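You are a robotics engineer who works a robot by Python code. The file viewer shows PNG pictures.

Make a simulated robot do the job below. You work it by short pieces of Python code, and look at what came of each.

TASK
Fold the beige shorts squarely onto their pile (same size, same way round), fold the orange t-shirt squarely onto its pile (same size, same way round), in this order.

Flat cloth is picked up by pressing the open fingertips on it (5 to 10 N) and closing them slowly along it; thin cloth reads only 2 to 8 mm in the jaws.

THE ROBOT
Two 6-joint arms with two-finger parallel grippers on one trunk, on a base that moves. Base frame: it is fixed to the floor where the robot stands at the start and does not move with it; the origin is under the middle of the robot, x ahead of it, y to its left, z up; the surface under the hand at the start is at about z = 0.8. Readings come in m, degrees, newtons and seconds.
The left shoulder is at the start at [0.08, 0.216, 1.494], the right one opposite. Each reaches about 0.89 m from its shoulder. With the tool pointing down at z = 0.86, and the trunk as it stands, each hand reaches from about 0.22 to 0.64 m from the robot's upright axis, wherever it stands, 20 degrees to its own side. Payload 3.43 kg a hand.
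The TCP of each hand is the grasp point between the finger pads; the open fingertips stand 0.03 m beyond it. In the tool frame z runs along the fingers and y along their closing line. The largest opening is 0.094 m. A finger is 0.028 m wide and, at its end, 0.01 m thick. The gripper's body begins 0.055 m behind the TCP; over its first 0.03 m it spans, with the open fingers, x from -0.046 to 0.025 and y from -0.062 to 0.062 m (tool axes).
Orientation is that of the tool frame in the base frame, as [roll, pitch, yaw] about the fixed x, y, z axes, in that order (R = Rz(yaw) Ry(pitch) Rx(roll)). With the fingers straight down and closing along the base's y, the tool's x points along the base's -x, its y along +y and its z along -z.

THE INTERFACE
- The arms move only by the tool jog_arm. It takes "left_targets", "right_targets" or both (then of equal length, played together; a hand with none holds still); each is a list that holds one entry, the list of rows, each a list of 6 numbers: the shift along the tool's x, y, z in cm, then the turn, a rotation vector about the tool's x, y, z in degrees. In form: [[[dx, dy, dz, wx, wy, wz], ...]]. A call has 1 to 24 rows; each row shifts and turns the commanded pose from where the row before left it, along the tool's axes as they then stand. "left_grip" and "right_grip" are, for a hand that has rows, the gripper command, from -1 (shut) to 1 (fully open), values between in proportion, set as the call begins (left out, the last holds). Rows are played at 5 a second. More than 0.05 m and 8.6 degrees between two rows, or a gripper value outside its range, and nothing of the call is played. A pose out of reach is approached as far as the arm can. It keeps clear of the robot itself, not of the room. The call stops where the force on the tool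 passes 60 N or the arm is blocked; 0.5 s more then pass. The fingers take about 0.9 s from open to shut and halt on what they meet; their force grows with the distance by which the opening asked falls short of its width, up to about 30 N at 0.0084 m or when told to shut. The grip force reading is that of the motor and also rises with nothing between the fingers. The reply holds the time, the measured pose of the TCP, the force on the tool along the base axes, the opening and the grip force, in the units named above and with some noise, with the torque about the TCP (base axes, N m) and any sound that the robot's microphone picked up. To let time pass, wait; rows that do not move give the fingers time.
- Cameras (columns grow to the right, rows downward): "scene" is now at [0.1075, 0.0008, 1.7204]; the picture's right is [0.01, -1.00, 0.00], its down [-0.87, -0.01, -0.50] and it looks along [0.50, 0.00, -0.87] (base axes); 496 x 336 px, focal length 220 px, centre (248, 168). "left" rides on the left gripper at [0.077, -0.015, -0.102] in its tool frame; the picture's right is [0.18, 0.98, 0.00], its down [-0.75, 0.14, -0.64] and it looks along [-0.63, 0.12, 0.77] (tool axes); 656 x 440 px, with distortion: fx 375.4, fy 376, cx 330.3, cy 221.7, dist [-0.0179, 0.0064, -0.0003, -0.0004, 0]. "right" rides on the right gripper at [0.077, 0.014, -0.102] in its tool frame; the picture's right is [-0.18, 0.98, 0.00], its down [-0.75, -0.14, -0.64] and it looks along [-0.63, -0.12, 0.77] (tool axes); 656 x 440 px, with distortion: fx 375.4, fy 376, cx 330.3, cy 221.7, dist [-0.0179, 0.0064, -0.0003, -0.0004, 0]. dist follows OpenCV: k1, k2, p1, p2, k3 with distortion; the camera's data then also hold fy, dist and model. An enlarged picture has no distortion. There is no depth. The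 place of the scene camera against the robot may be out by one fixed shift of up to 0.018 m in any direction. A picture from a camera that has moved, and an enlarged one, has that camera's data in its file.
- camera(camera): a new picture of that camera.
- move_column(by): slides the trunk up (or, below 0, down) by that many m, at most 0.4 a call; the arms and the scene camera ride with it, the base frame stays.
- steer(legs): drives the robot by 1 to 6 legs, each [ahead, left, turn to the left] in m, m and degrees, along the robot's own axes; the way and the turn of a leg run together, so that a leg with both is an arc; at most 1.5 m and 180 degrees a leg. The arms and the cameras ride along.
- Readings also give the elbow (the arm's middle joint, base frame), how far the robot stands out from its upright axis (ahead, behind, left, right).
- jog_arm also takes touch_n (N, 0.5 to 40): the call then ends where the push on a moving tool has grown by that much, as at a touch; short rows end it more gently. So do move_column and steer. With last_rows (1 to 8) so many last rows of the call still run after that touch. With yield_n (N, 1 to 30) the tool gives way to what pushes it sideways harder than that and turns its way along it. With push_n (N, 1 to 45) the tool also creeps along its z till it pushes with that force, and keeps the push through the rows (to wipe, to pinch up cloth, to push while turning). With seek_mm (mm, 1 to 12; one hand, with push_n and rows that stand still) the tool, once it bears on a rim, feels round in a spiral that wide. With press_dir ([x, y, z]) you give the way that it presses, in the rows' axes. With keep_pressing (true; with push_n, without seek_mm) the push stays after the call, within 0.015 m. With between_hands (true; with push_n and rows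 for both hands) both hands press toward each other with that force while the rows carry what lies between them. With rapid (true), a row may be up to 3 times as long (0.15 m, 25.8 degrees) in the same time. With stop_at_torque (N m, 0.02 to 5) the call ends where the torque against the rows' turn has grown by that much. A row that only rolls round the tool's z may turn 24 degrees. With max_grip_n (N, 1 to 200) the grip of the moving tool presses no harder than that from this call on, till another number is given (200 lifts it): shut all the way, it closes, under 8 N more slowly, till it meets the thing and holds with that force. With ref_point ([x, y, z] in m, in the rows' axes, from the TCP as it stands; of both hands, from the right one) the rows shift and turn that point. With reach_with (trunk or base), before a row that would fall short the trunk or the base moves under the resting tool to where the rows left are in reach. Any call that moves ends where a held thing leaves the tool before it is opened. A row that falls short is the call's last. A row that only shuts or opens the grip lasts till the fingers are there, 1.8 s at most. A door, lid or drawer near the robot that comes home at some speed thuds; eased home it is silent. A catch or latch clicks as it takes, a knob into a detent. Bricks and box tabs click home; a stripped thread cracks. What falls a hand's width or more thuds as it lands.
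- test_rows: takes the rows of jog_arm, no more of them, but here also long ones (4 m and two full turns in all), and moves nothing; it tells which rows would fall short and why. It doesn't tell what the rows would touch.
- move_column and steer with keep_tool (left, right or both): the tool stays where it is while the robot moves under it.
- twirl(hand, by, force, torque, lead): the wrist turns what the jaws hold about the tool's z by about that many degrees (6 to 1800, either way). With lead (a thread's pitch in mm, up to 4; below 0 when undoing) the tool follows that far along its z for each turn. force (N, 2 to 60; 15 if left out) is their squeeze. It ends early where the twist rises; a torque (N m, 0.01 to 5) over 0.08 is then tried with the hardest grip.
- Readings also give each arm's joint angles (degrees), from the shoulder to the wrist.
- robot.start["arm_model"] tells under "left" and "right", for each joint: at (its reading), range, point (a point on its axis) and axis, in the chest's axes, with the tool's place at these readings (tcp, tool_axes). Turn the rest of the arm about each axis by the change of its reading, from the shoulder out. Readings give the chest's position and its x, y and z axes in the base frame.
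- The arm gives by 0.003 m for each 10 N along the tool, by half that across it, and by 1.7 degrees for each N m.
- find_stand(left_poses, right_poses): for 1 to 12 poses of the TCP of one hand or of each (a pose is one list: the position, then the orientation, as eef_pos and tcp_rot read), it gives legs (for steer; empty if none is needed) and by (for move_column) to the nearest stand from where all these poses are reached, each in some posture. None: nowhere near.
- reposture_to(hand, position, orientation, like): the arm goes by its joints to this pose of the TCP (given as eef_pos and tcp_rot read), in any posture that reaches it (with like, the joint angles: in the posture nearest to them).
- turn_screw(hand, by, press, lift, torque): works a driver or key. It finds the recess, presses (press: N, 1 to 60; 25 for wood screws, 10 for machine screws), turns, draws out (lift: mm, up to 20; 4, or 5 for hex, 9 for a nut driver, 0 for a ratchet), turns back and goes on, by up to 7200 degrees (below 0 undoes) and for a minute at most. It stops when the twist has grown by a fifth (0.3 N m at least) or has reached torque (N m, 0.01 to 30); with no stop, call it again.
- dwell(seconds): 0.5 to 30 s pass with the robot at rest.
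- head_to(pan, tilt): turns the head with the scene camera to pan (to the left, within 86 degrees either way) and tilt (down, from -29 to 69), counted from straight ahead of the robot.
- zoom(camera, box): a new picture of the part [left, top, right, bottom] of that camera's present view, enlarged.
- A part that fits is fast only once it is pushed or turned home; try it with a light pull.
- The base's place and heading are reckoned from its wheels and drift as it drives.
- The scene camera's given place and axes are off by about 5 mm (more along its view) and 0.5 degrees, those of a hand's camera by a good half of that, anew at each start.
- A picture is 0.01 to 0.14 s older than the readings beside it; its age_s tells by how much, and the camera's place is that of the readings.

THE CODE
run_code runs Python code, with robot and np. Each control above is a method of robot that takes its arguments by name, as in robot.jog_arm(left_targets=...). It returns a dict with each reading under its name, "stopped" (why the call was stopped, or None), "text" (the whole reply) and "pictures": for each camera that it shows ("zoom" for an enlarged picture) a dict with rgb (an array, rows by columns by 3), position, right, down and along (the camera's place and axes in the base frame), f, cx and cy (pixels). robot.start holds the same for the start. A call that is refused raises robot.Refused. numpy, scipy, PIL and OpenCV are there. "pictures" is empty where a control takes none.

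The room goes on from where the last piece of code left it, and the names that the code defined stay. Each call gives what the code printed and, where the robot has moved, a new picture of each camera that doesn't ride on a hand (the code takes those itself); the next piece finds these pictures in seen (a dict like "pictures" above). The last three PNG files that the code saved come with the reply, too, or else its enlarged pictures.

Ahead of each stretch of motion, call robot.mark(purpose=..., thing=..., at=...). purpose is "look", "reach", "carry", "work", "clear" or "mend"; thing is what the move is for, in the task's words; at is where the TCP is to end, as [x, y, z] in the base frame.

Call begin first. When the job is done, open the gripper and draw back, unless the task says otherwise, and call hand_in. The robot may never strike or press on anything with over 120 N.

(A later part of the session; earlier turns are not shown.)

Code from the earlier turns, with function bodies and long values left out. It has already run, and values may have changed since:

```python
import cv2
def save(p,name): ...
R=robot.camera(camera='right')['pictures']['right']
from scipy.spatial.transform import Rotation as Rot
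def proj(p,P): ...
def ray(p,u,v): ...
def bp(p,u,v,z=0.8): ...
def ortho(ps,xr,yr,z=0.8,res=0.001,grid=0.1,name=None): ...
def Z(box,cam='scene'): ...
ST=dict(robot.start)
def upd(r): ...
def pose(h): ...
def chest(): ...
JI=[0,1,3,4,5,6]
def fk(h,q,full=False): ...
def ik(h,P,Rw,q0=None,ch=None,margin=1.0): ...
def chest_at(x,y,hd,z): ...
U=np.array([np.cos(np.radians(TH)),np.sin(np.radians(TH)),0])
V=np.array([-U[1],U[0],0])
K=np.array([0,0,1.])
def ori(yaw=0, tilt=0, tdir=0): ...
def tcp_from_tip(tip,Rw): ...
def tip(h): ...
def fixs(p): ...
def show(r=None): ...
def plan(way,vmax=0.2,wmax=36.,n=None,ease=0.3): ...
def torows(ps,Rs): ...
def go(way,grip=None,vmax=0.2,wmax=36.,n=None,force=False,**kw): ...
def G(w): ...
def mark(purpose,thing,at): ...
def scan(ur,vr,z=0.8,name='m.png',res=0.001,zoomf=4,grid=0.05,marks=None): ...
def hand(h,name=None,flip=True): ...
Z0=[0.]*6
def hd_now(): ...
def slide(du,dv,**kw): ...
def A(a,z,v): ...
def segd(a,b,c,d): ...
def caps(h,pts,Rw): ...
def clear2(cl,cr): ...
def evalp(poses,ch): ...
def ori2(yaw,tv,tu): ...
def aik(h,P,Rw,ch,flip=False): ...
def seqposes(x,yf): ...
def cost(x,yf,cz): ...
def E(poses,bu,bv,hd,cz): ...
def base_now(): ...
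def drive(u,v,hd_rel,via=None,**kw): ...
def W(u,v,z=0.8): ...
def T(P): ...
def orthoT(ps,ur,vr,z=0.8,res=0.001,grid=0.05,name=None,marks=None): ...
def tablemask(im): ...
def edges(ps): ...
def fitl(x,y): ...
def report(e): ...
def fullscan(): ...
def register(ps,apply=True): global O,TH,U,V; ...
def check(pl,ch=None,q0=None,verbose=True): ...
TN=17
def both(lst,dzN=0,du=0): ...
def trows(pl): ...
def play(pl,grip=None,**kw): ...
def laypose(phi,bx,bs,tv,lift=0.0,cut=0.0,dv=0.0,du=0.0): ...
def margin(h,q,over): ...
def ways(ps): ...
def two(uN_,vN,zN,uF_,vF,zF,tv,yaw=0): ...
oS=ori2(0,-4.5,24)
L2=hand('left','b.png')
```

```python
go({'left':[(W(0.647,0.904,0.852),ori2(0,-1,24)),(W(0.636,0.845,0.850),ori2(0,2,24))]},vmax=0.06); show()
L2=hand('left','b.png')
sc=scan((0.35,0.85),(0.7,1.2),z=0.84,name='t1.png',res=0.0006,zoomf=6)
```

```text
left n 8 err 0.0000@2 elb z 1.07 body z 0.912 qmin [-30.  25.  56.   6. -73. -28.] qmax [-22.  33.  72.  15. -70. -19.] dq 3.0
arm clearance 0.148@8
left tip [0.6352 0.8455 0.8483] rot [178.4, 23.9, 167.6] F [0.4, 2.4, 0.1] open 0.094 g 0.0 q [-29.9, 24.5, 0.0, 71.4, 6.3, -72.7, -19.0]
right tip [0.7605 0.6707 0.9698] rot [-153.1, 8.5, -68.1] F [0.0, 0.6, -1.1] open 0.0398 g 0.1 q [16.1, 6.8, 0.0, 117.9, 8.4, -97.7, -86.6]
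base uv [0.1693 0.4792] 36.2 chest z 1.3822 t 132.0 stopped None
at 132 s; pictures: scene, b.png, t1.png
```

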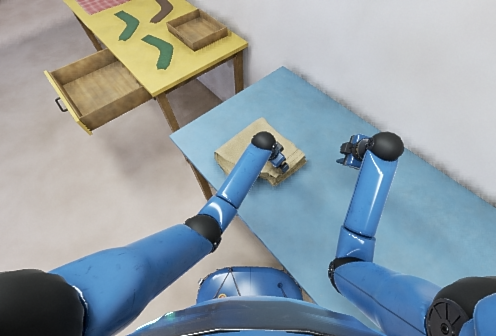

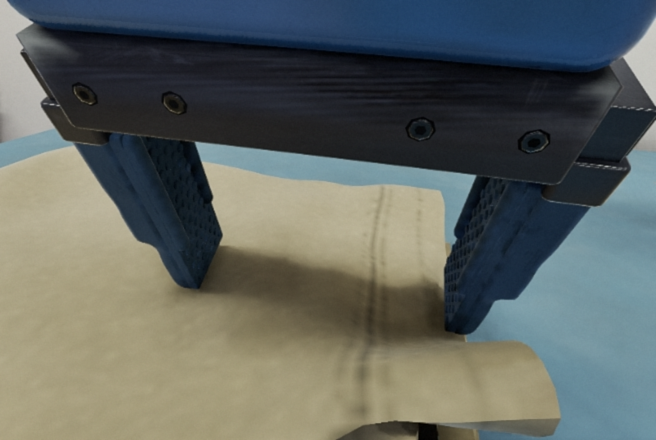

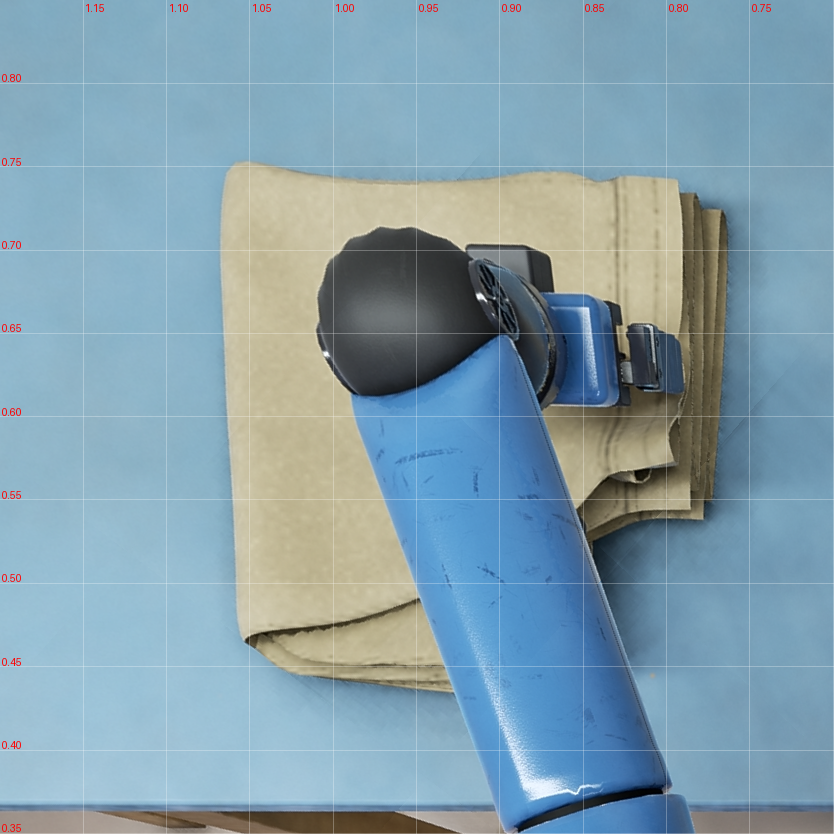

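```python
mark('clear','beige shorts',W(0.53,0.80,0.93))
go({'left':[(W(0.625,0.845,0.885),ori2(0,2,24)),(W(0.56,0.82,0.905),ori2(0,3,24))]},grip={'left':G(0.05)},vmax=0.15); show()
L2=hand('left','b.png')
sc=scan((0.35,0.85),(0.7,1.2),z=0.84,name='t1.png',res=0.0006,zoomf=6)
z=Z([245,140,315,195]); save(cv2.resize(z['rgb'],None,fx=2,fy=2,interpolation=cv2.INTER_CUBIC),'z1.png')
```

```text
left n 6 err 0.0000@1 elb z 1.04 body z 0.914 qmin [-31.  12.  71.   4. -88. -19.] qmax [-30.  25.  99.   6. -73. -17.] dq 7.0
arm clearance 0.140@3
left tip [0.5606 0.8194 0.9045] rot [176.8, 23.9, 167.0] F [-0.6, 0.7, -0.1] open 0.05 g 0.1 q [-30.9, 12.4, 0.0, 99.3, 4.3, -87.9, -17.0]
right tip [0.7607 0.6707 0.9697] rot [-153.1, 8.5, -68.1] F [0.8, 0.7, -1.6] open 0.0398 g 0.0 q [16.2, 6.8, 0.0, 117.9, 8.4, -97.7, -86.6]
base uv [0.1692 0.4791] 36.2 chest z 1.3822 t 133.7 stopped None
at 134 s; pictures: scene, b.png, t1.png, z1.png
```

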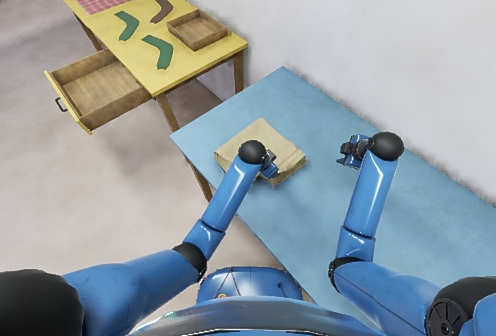

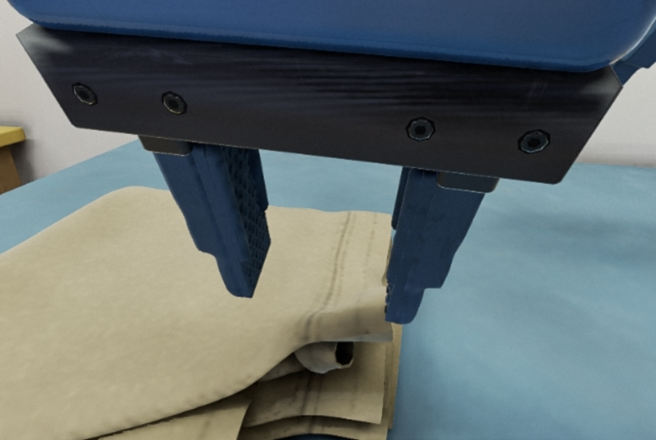

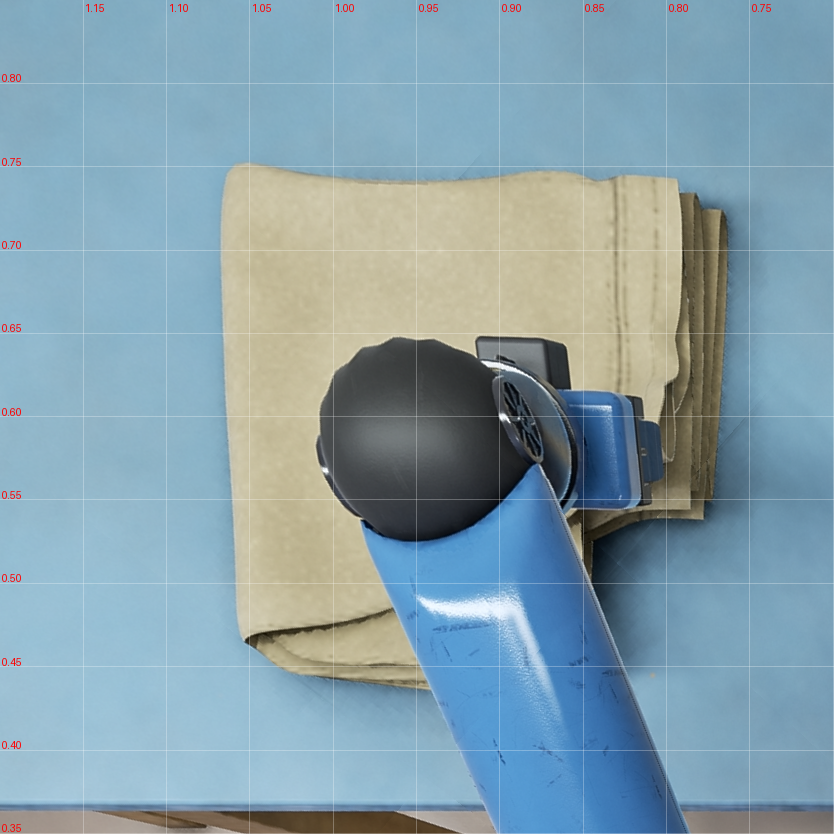

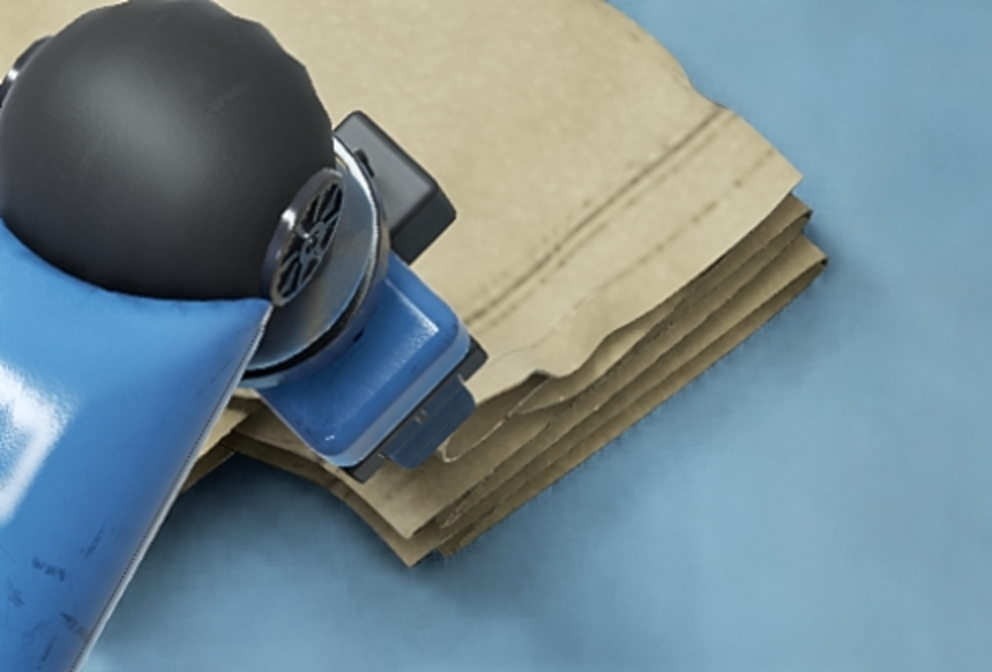

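```python
mark('reach','orange t-shirt',W(0.62,0.0,1.0))
r=upd(robot.move_column(by=0.11))
drive(0.10,0.08,0); show()
fs=fullscan(); register(fs); show()
sc=scan((0.35,1.15),(-0.65,0.55),z=0.82,name='t1.png',res=0.001,zoomf=5)
```

```text
left tip [0.6238 0.0442 1.0137] rot [176.9, 23.9, 121.4] F [-0.4, 0.3, 0.2] open 0.05 g 0.1 q [-30.8, 12.4, 0.0, 99.3, 4.3, -87.9, -17.0]
right tip [ 0.6572 -0.2026  1.0796] rot [-153.1, 8.4, -113.8] F [-0.3, 0.9, -1.9] open 0.0398 g 0.0 q [16.1, 6.8, 0.0, 118.0, 8.4, -97.7, -86.5]
base uv [0.1083 0.0854] -9.3 chest z 1.492 t 139.1 stopped None
reg 2.39 [ 0.0198 -0.0058] {'near': 107, 'far': 134, 'left': 17, 'right': 32}
left tip [0.6053 0.0239 1.0137] rot [176.9, 23.9, 121.4] F [-0.4, 0.3, 0.2] open 0.05 g 0.1 q [-30.8, 12.4, 0.0, 99.3, 4.3, -87.9, -17.0]
right tip [ 0.6284 -0.2241  1.0796] rot [-153.1, 8.4, -113.8] F [-0.3, 0.9, -1.9] open 0.0398 g 0.0 q [16.1, 6.8, 0.0, 118.0, 8.4, -97.7, -86.5]
base uv [0.092  0.0866] -9.3 chest z 1.492 t 139.1 stopped None
at 139 s; pictures: scene, t1.png
```

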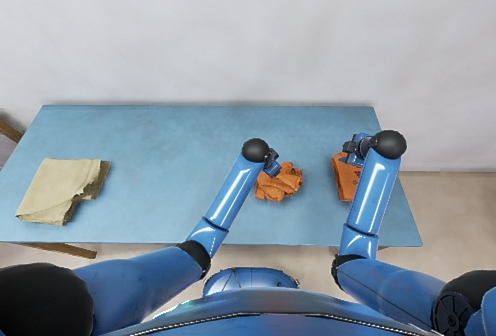

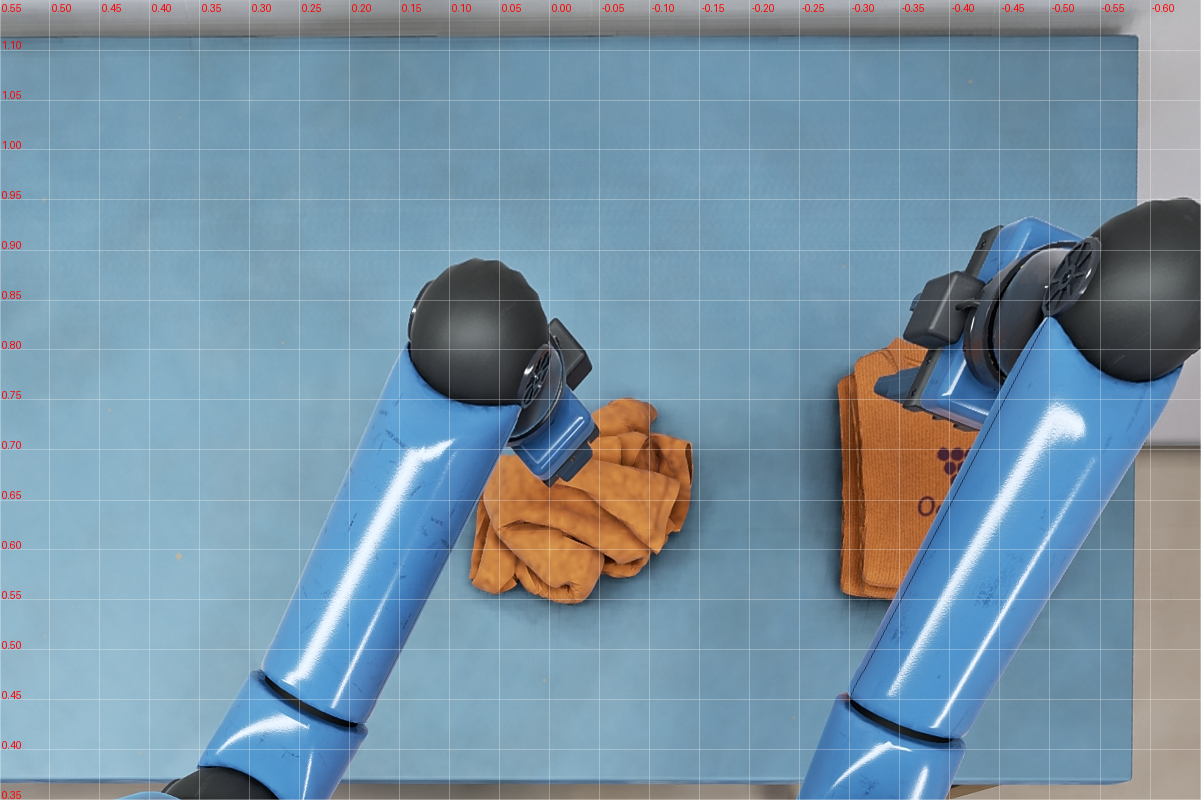

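```python
def big(p,name,k=2): save(cv2.resize(p['rgb'],None,fx=k,fy=k,interpolation=cv2.INTER_CUBIC),name)
big(Z([245,155,315,205]),'z1.png'); big(Z([10,150,120,230]),'z2.png')
L2=hand('left','a.png')
```

```text
at 139 s; pictures: z1.png, z2.png, a.png
```

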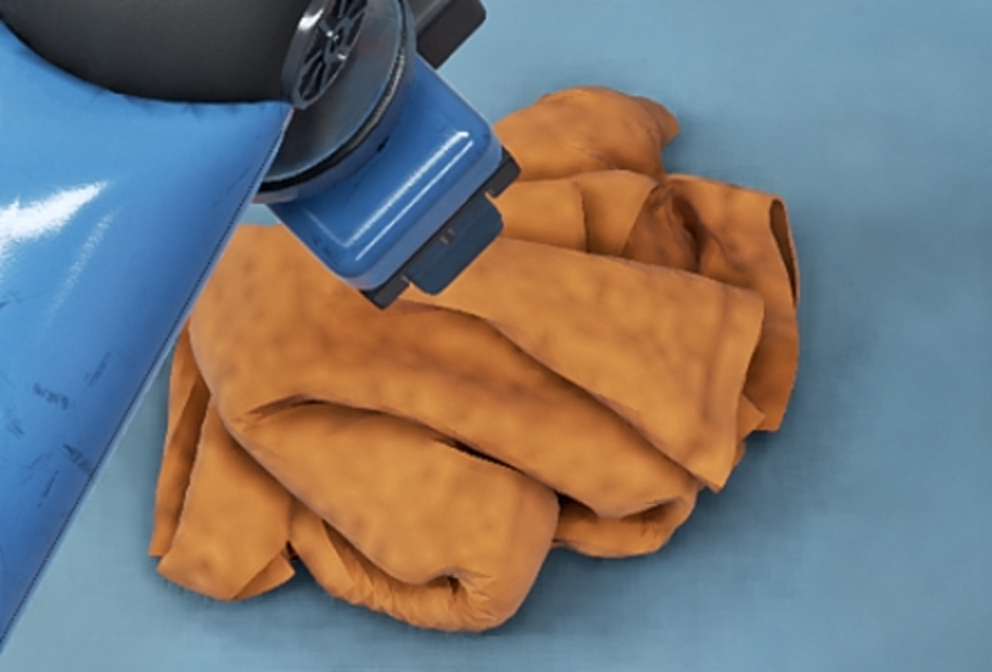

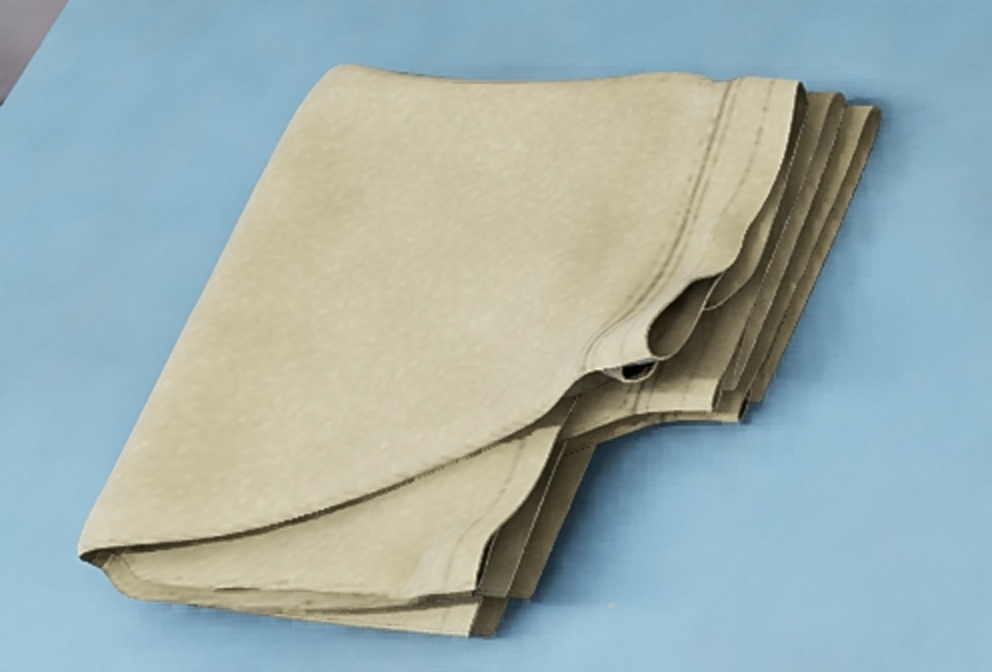

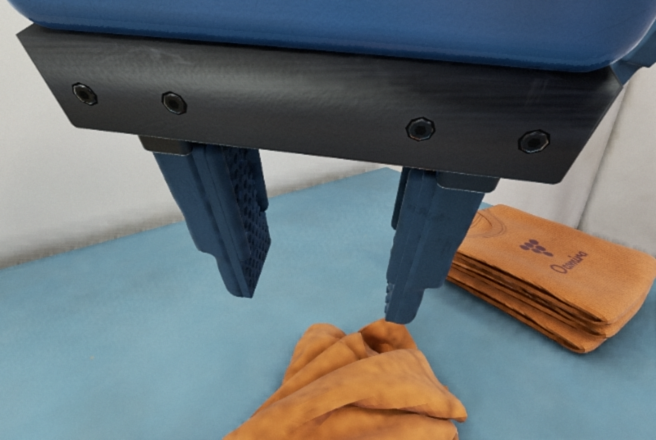

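```python
save(cv2.resize(R['rgb'][40:260,180:440][::-1,::-1].copy(),None,fx=4,fy=4,interpolation=cv2.INTER_CUBIC),'z1.png')
big(Z([325,145,405,205]),'z2.png')
R2=hand('right','b.png')
```

```text
at 139 s; pictures: z1.png, z2.png, b.png
```

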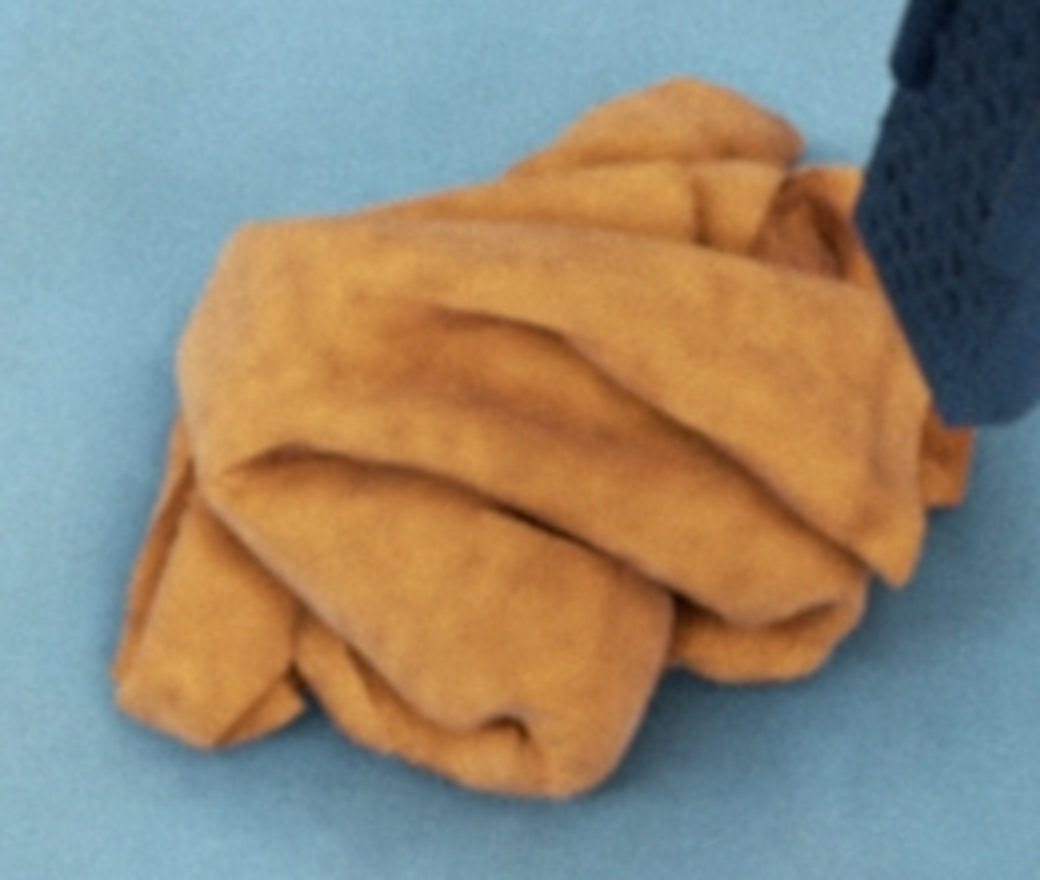

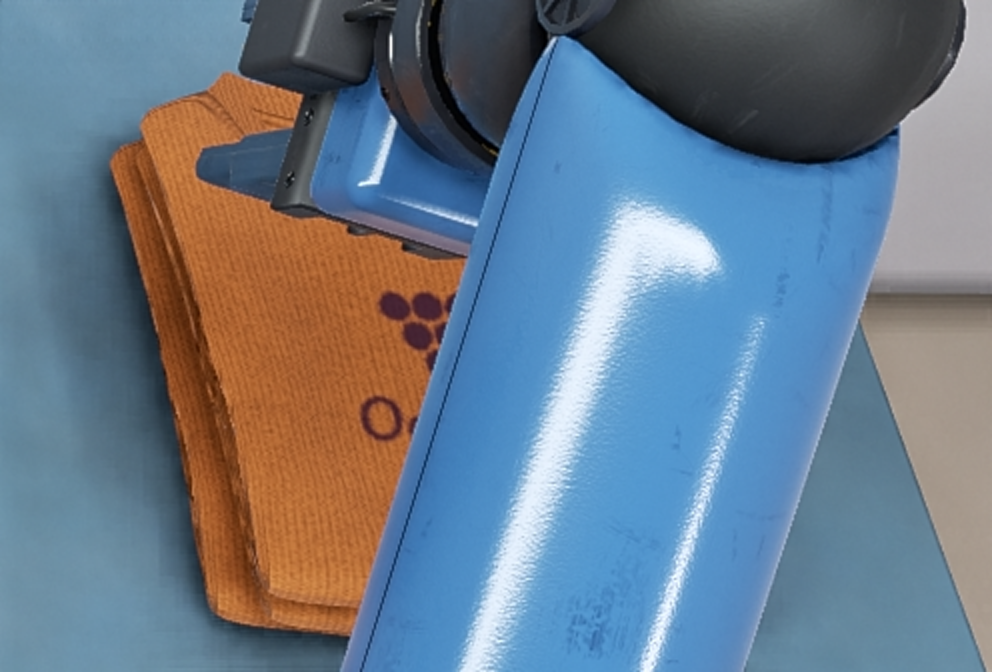

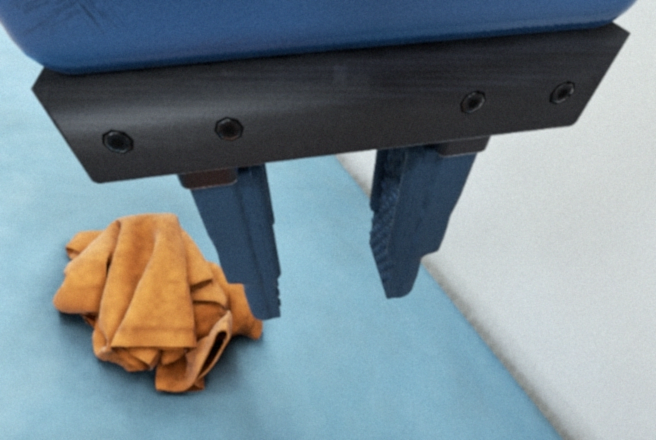

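```python
zr=Z([30,195,330,405],'right'); big({'rgb':zr['rgb']},'z0.png')
zr=Z([656-290,440-410,656-20,440-195],'right'); big({'rgb':zr['rgb'][::-1,::-1].copy()},'z1.png',1.6)
zl=Z([656-490,0,656-220,150],'left'); big({'rgb':zl['rgb'][::-1,::-1].copy()},'z2.png',1.6)
zp=Z([0,440-370,230,440-190],'left'); big({'rgb':zp['rgb'][::-1,::-1].copy()},'z3.png',1.6)
```

```text
at 139 s; pictures: z1.png, z2.png, z3.png
```

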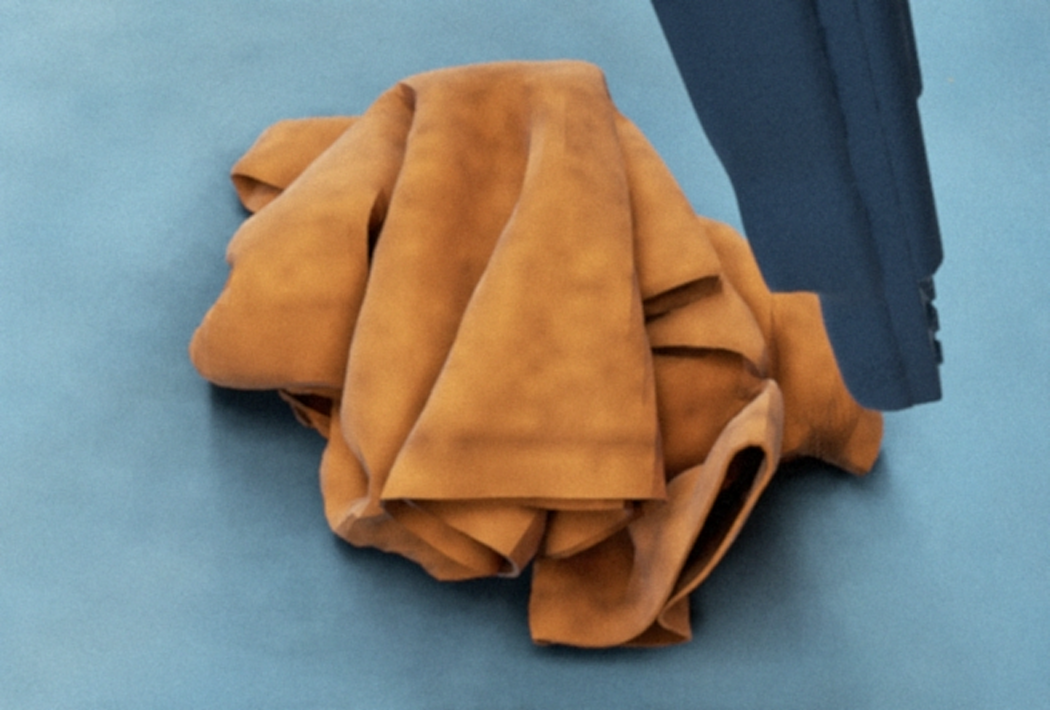

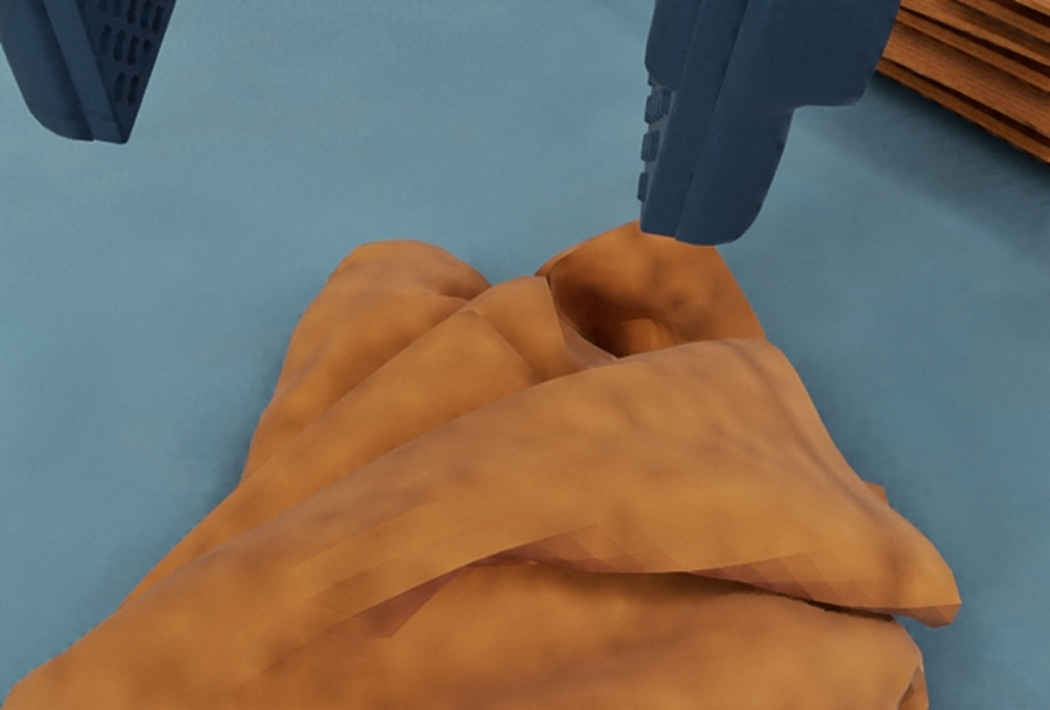

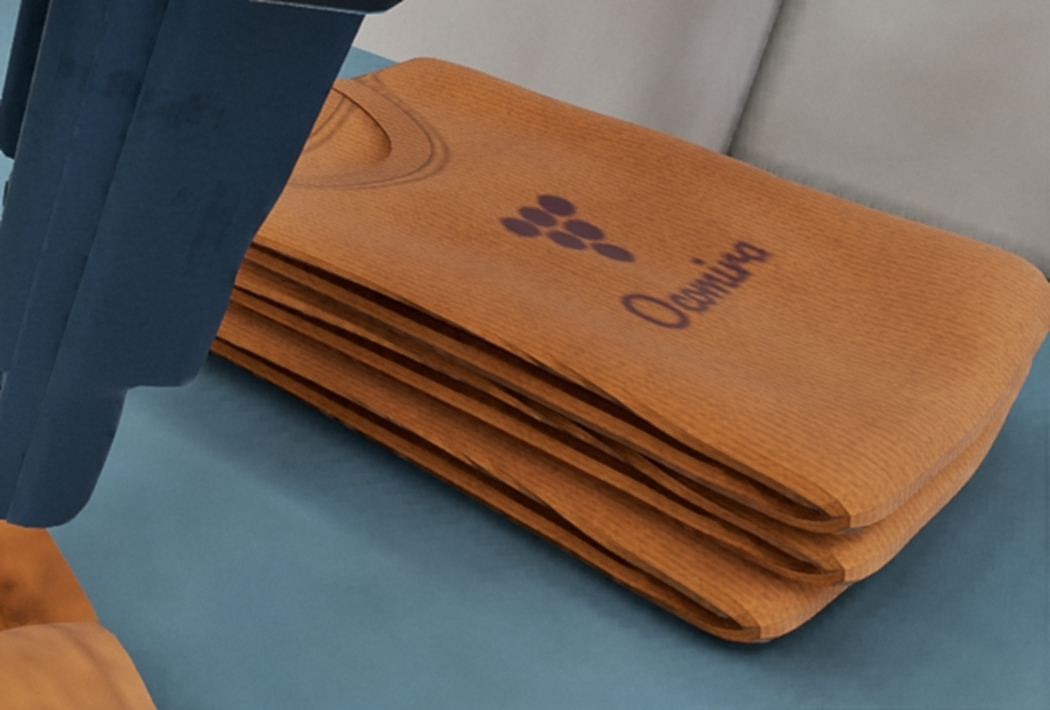

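```python
def tri(obs):
    A_=np.zeros((3,3)); b=np.zeros(3)
    for p,u,v in obs:
        d=ray(p,u,v); M=np.eye(3)-np.outer(d,d); A_+=M; b+=M@p['position']
    P=np.linalg.solve(A_,b)
    return P,[round(float(np.linalg.norm((np.eye(3)-np.outer(ray(p,u,v),ray(p,u,v)))@(P-p['position']))),4) for p,u,v in obs]
def fl(p,x,y,k): h,w=p['rgb'].shape[:2]; return (p,w-x/k,h-y/k)
zs=fixs(Z([245,155,315,205]))
for nm,a,b,c in(('corner',(722,490),(383,497),(958,606)),('fold',(762,295),(665,497),(780,345))):
    P,e=tri([(zs,a[0]/2,a[1]/2),fl(zr,*b,1.6),fl(zl,*c,1.6)]); print(nm,T(P).round(3),e)
for nm,a,b in(('top',(240,226),(600,68)),('under fold',(695,482),(335,528)),('tube end',(778,432),(533,640)),('tube top',(778,198),(775,385)),('under hem',(765,420),(515,572))):
    P,e=tri([(zs,a[0]/2,a[1]/2),fl(zr,*b,1.6)]); print(nm,T(P).round(3),e)
zq=fixs(Z([325,145,405,205]))
for nm,a,b in(('grape TL',(395,305),(517,226)),('O',(382,418),(655,310))):
    P,e=tri([(zq,a[0]/2,a[1]/2),fl(zp,*b,1.6)]); print(nm,T(P).round(3),e)
```

```text
corner [ 0.585 -0.1    0.849] [0.0013, 0.0017, 0.001]
fold [ 0.65  -0.12   0.855] [0.0015, 0.0037, 0.0051]
top [0.671 0.052 0.864] [0.0007, 0.0007]
under fold [ 0.583 -0.097  0.841] [0.0074, 0.0074]
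tube end [ 0.623 -0.131  0.812] [0.0008, 0.0008]
tube top [ 0.67  -0.118  0.897] [0.005, 0.005]
under hem [ 0.617 -0.121  0.834] [0.0007, 0.0007]
grape TL [ 0.677 -0.373  0.857] [0.0001, 0.0001]
O [ 0.626 -0.356  0.857] [0.0003, 0.0003]
at 139 s; pictures: 413_zoom.png, 414_zoom.png
```

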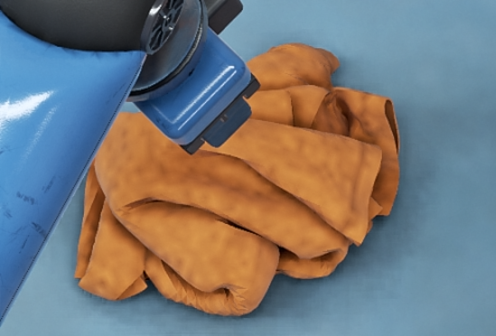

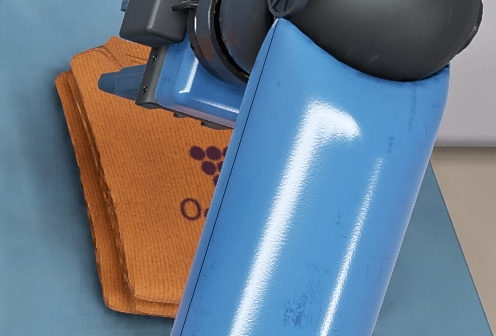

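```python
def orz(z,x):
    """tool orientation from finger direction z and camera side x (table coordinates)"""
    M=np.array([U,V,K]).T; z=np.array(z,float); z/=np.linalg.norm(z); x=np.array(x,float); x-=z*(x@z); x/=np.linalg.norm(x)
    return Rot.from_matrix(M@np.array([x,np.cross(z,x),z]).T)
def dirn(az,tilt): 
    a,t=np.radians([az,tilt]); return np.array([np.cos(a)*np.sin(t),np.sin(a)*np.sin(t),-np.cos(t)])
def hv(az): a=np.radians(az); return np.array([np.cos(a),np.sin(a),0])
def gox(way,grip=None,vmax=0.2,wmax=38.,n=None,**kw):
    pl=plan(way,vmax,wmax,n); ok=check(pl); t=trows(pl)
    if not ok or 'every row is in reach' not in t: print(t); raise RuntimeError('path refused by my check')
    return play(pl,grip,**kw)
AZ=28; o1=orz(dirn(AZ,62),hv(AZ-90)); C=np.array([0.585,-0.100,0.849])
pre=C-0.03*hv(AZ)+[0,0,0.0]
mark('reach','orange t-shirt',W(*C))
gox({'right':[(W(0.555,-0.16,0.93),orz(dirn(AZ+5,50),hv(AZ-85))),(W(*pre),o1)],
     'left':[(W(0.57,0.2,1.03),orz(dirn(-35,35),hv(150))),(W(0.55,0.30,1.03),orz(dirn(-35,45),hv(145)))]},grip={'right':G(0.03),'left':G(0.06)},vmax=0.2); show()
R2=hand('right','b.png'); big(Z([245,155,315,205]),'z1.png')
```

```text
left n 11 err 0.0000@10 elb z 1.13 body z 1.054 qmin [-31. -14.  99.   4. -88. -52.] qmax [ 21.  12. 124.  36. -80. -15.] dq 12.0
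right n 11 err 0.0246@11 elb z 1.13 body z 0.834 qmin [  16.  -15.   84.    8.  -98. -172.] qmax [ 29.   7. 120.  62. -41. -87.] dq 13.0
arm clearance 0.154@0
right hand would fall short: row 10, 11 (row 10: joint 6 at its end (1 is at the shoulder); short by 0.037 m and 5.0 degrees; another posture of the arm reaches the last pose; with reach_with the robot looks for a place from which the rows are in reach)
Traceback (most recent call last):
  File "code58", line 16, in <module>
    gox({'right':[(W(0.555,-0.16,0.93),orz(dirn(AZ+5,50),hv(AZ-85))),(W(*pre),o1)],
    ~~~^^^^^^^^^^^^^^^^^^^^^^^^^^^^^^^^^^^^^^^^^^^^^^^^^^^^^^^^^^^^^^^^^^^^^^^^^^^^
  File "code58", line 11, in gox
    if not ok or 'every row is in reach' not in t: print(t); raise RuntimeError('path refused by my check')
                                                             ^^^^^^^^^^^^^^^^^^^^^^^^^^^^^^^^^^^^^^^^^^^^^^
RuntimeError: path refused by my check
at 139 s; pictures: scene
```

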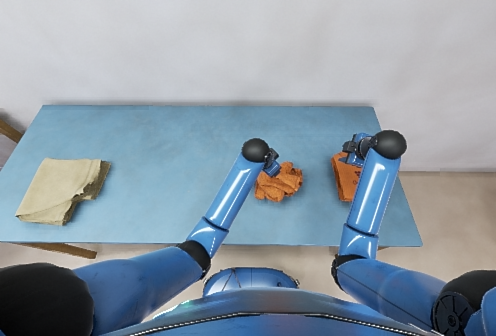

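```python
def Q(h,t,o,ch=None):
    q,ov,pts=aik(h,tcp_from_tip(t,o),o,ch or chest()); return q.round(0)[JI].tolist(),round(float(margin(h,q,ov)),1),round(float(pts[1][2]),2)
o1=orz(dirn(AZ,62),hv(AZ+90))
print(Q('right',W(*C),o1))
print(Q('right',W(0.62,0.0,1.42),orz(dirn(40,85),hv(130))))
print(Q('right',W(0.62,-0.08,1.40),orz([0.2,0.9,-0.3],[0,-0.3,-1])))
mark('reach','orange t-shirt',W(*C))
gox({'right':[(W(0.585,-0.19,1.0),orz(dirn(AZ+10,40),hv(AZ-150))),(W(0.555,-0.15,0.925),orz(dirn(AZ+3,52),hv(AZ+150))),(W(*pre),o1)],
     'left':[(W(0.585,0.13,1.03),orz(dirn(-40,30),hv(140))),(W(0.565,0.23,1.03),orz(dirn(-37,38),hv(143))),(W(0.55,0.30,1.03),orz(dirn(-35,45),hv(145)))]},grip={'right':G(0.03),'left':G(0.06)},vmax=0.2,wmax=41); show()
R2=hand('right','b.png'); big(Z([245,155,315,205]),'z1.png')
```

```text
([17.0, -10.0, 75.0, 76.0, -40.0, -7.0], 55.0, 1.13)
([5.0, 15.0, 145.0, 46.0, -81.0, 76.0], 1.5, 1.15)
([23.0, 36.0, 113.0, 90.0, -111.0, -36.0], 4.2, 1.22)
left n 21 err 0.0000@13 elb z 1.13 body z 1.054 qmin [-31. -14.  99.   4. -89. -52.] qmax [ 21.  12. 123.  36. -80. -17.] dq 5.0
right n 21 err 0.0000@15 elb z 1.13 body z 0.834 qmin [ 16. -15.  78.   8. -98. -87.] qmax [ 29.   7. 118.  75. -45.  -9.] dq 8.0
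arm clearance 0.154@0
left tip [0.5489 0.2989 1.0304] rot [179.9, 44.9, 135.4] F [-0.5, 0.4, 0.4] open 0.06 g 0.0 q [20.6, -14.2, 0.0, 122.7, 36.1, -81.2, -52.5]
right tip [ 0.5576 -0.1155  0.8488] rot [117.9, -0.1, 108.4] F [1.5, 0.0, 0.3] open 0.0297 g 0.1 q [22.4, -13.5, 0.0, 77.5, 75.8, -44.5, -9.6]
base uv [0.0919 0.0864] -9.3 chest z 1.492 t 143.7 stopped None
at 144 s; pictures: scene, b.png, z1.png
```

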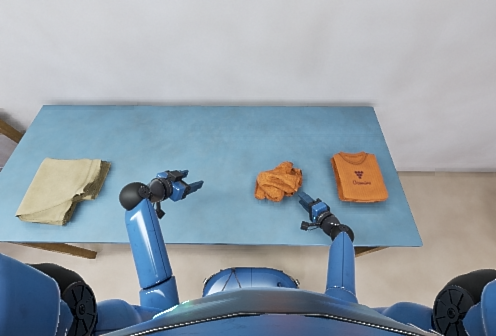

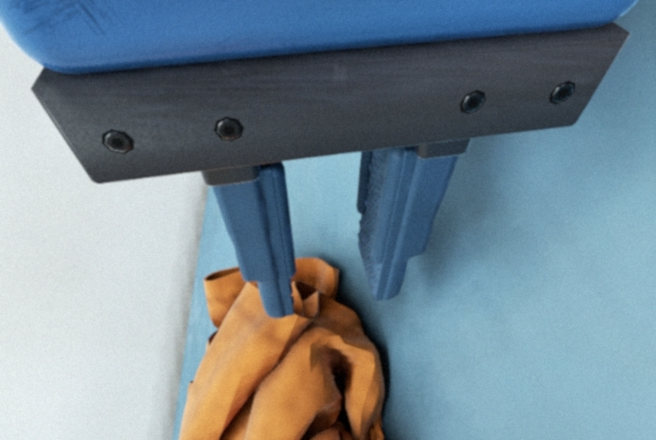

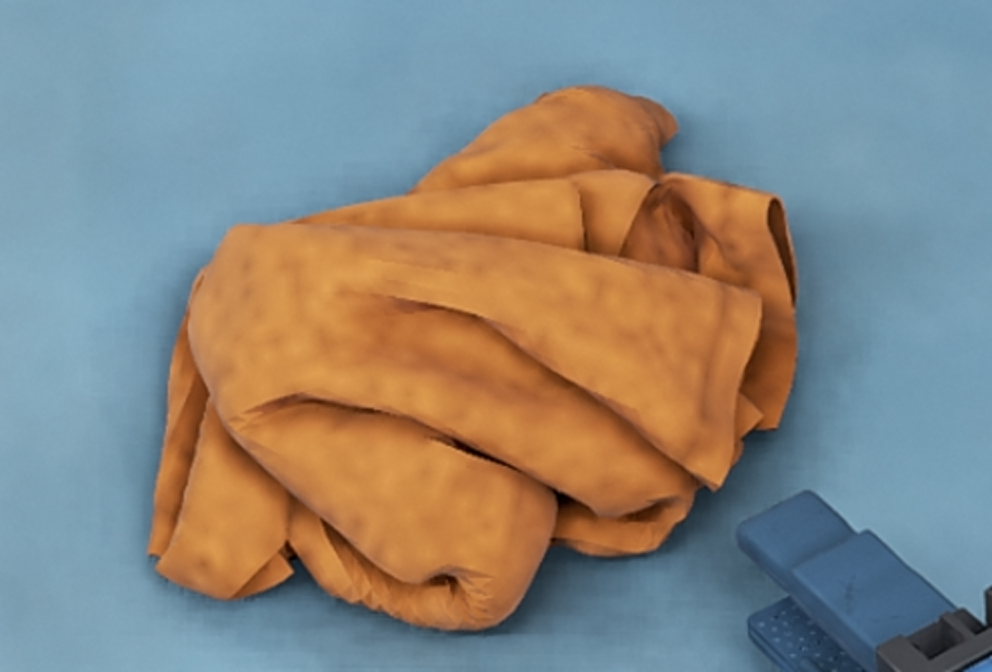

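```python
zr=Z([656-460,0,656-190,200],'right'); big({'rgb':zr['rgb'][::-1,::-1].copy()},'z1.png',1.6)
for nm,P in(('corner',W(*C)),('tip',tip('right'))):
    uv,_=proj(zr,P); h,w=zr['rgb'].shape[:2]; print(nm,(w-uv[0])*1.6,(h-uv[1])*1.6)
sp=scan((0.48,0.84),(-0.56,-0.2),z=0.857,name='t1.png',res=0.0005,zoomf=6)
```

```text
corner 411.3007342008674 284.53497891922046
tip 522.8564047470982 149.38646933728134
at 144 s; pictures: z1.png, t1.png
```

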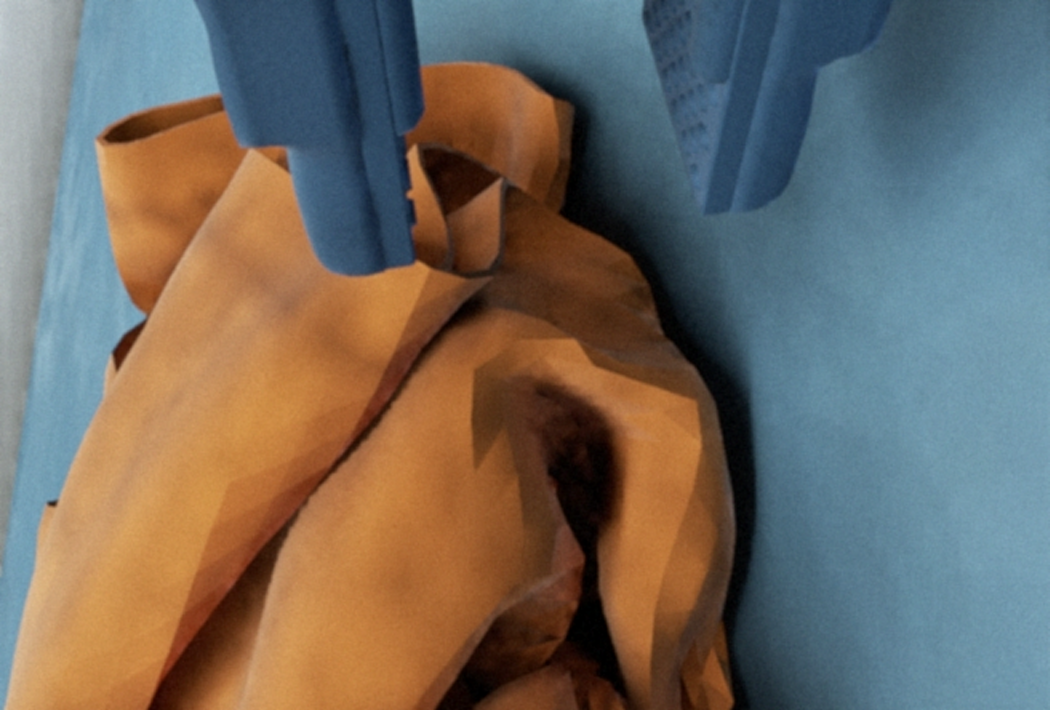

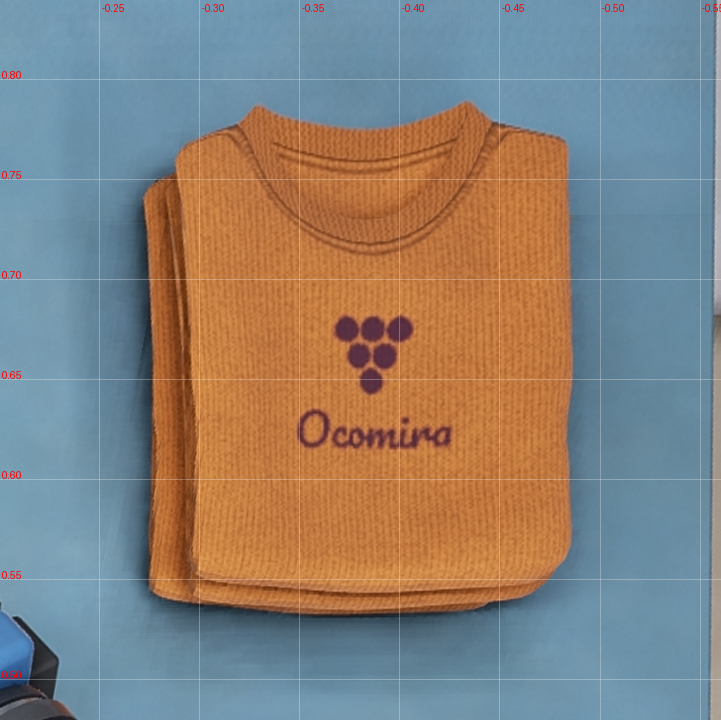

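```python
g=C+0.019*hv(AZ)+0.004*hv(AZ-90)+[0,0,-0.001]
gox({'right':[(W(*g),o1)]},vmax=0.07)
R2=hand('right','a.png')
r=upd(robot.jog_arm(right_targets=[[Z0]],right_grip=-1)); print(ST['right_opening'],ST['right_ft_force'])
mark('work','orange t-shirt',W(0.62,0.0,1.42))
gox({'right':[(W(g[0]-0.005,g[1],0.90),o1),(W(0.60,-0.07,0.99),orz(dirn(32,68),hv(122)))]},vmax=0.18); show()
R2=hand('right','b.png'); big(Z([235,135,325,205]),'z1.png')
```

```text
right n 6 err 0.0000@0 elb z 1.13 body z 0.833 qmin [ 14. -13.  72.  76. -44.  -9.] qmax [ 22.  -8.  77.  76. -38.  -6.] dq 2.0
arm clearance 0.274@0
0.0032 [2.0, 0.3, -1.3]
right n 6 err 0.0000@0 elb z 1.13 body z 0.834 qmin [ 13. -16.  72.  63. -48.  -6.] qmax [ 15.  -8. 102.  76. -38.  17.] dq 8.0
arm clearance 0.278@5
left tip [0.5488 0.2986 1.0305] rot [179.9, 44.8, 135.4] F [-0.6, 0.8, 0.8] open 0.06 g 0.0 q [20.5, -14.2, 0.0, 122.7, 36.0, -81.2, -52.5]
right tip [ 0.5994 -0.0701  0.9898] rot [112.1, -0.2, 112.6] F [0.1, -0.4, -2.1] open 0.0032 g 30.3 q [13.1, -15.8, 0.0, 102.6, 62.7, -47.6, 16.9]
base uv [0.0919 0.0864] -9.3 chest z 1.492 t 148.9 stopped None
at 150 s; pictures: scene, a.png, b.png, z1.png
```

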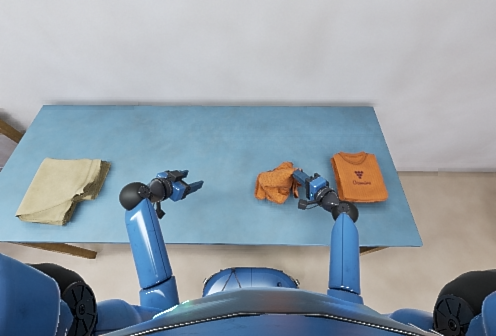

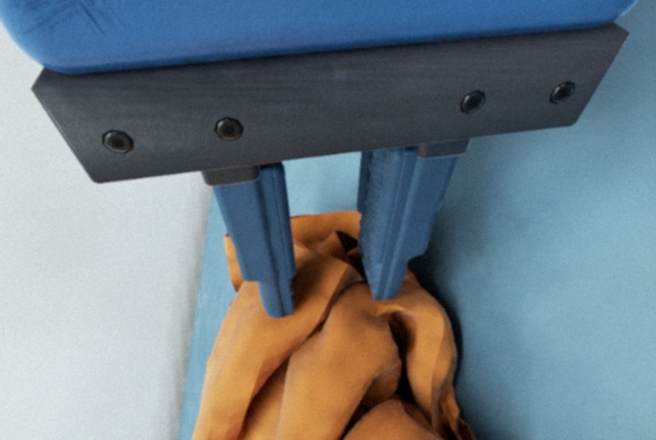

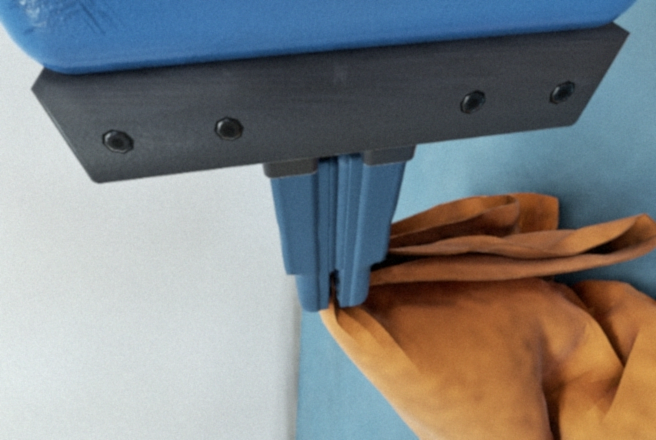

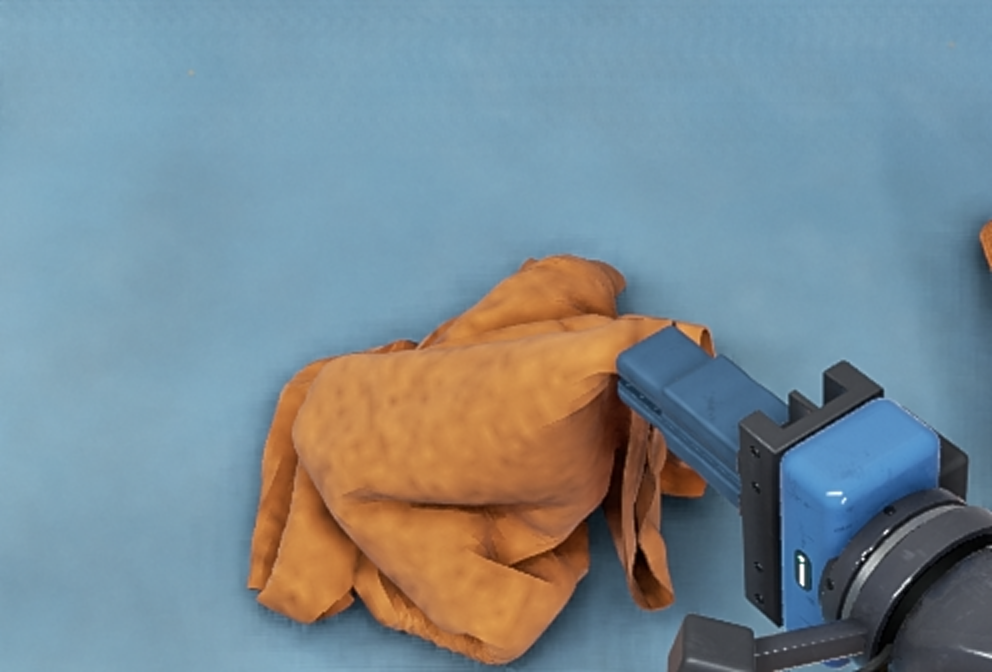

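```python
gox({'right':[(W(0.64,0.0,1.2),orz(dirn(38,78),hv(128))),(W(0.68,0.06,1.43),orz(dirn(42,85),hv(132)))]},vmax=0.2); show()
upd(robot.dwell(seconds=0.5))
L2=hand('left','a.png'); R2=hand('right','b.png'); z1=fixs(Z([170,40,340,210])); big(z1,'z1.png')
```

```text
right n 14 err 0.0000@0 elb z 1.13 body z 0.964 qmin [ -5. -16. 102.  38. -76.  17.] qmax [ 13.  23. 134.  63. -48.  76.] dq 5.0
arm clearance 0.279@0
left tip [0.5488 0.2985 1.0304] rot [179.9, 44.8, 135.4] F [-0.5, 0.8, 0.7] open 0.06 g 0.0 q [20.5, -14.2, 0.0, 122.7, 36.0, -81.1, -52.5]
right tip [0.679  0.0615 1.4297] rot [95.0, 0.1, 122.7] F [1.4, -1.2, -1.1] open 0.0032 g 29.8 q [-5.6, 23.2, 0.0, 133.4, 37.5, -76.2, 75.9]
base uv [0.0919 0.0864] -9.3 chest z 1.492 t 153.0 stopped None
at 156 s; pictures: scene, a.png, b.png, z1.png
```

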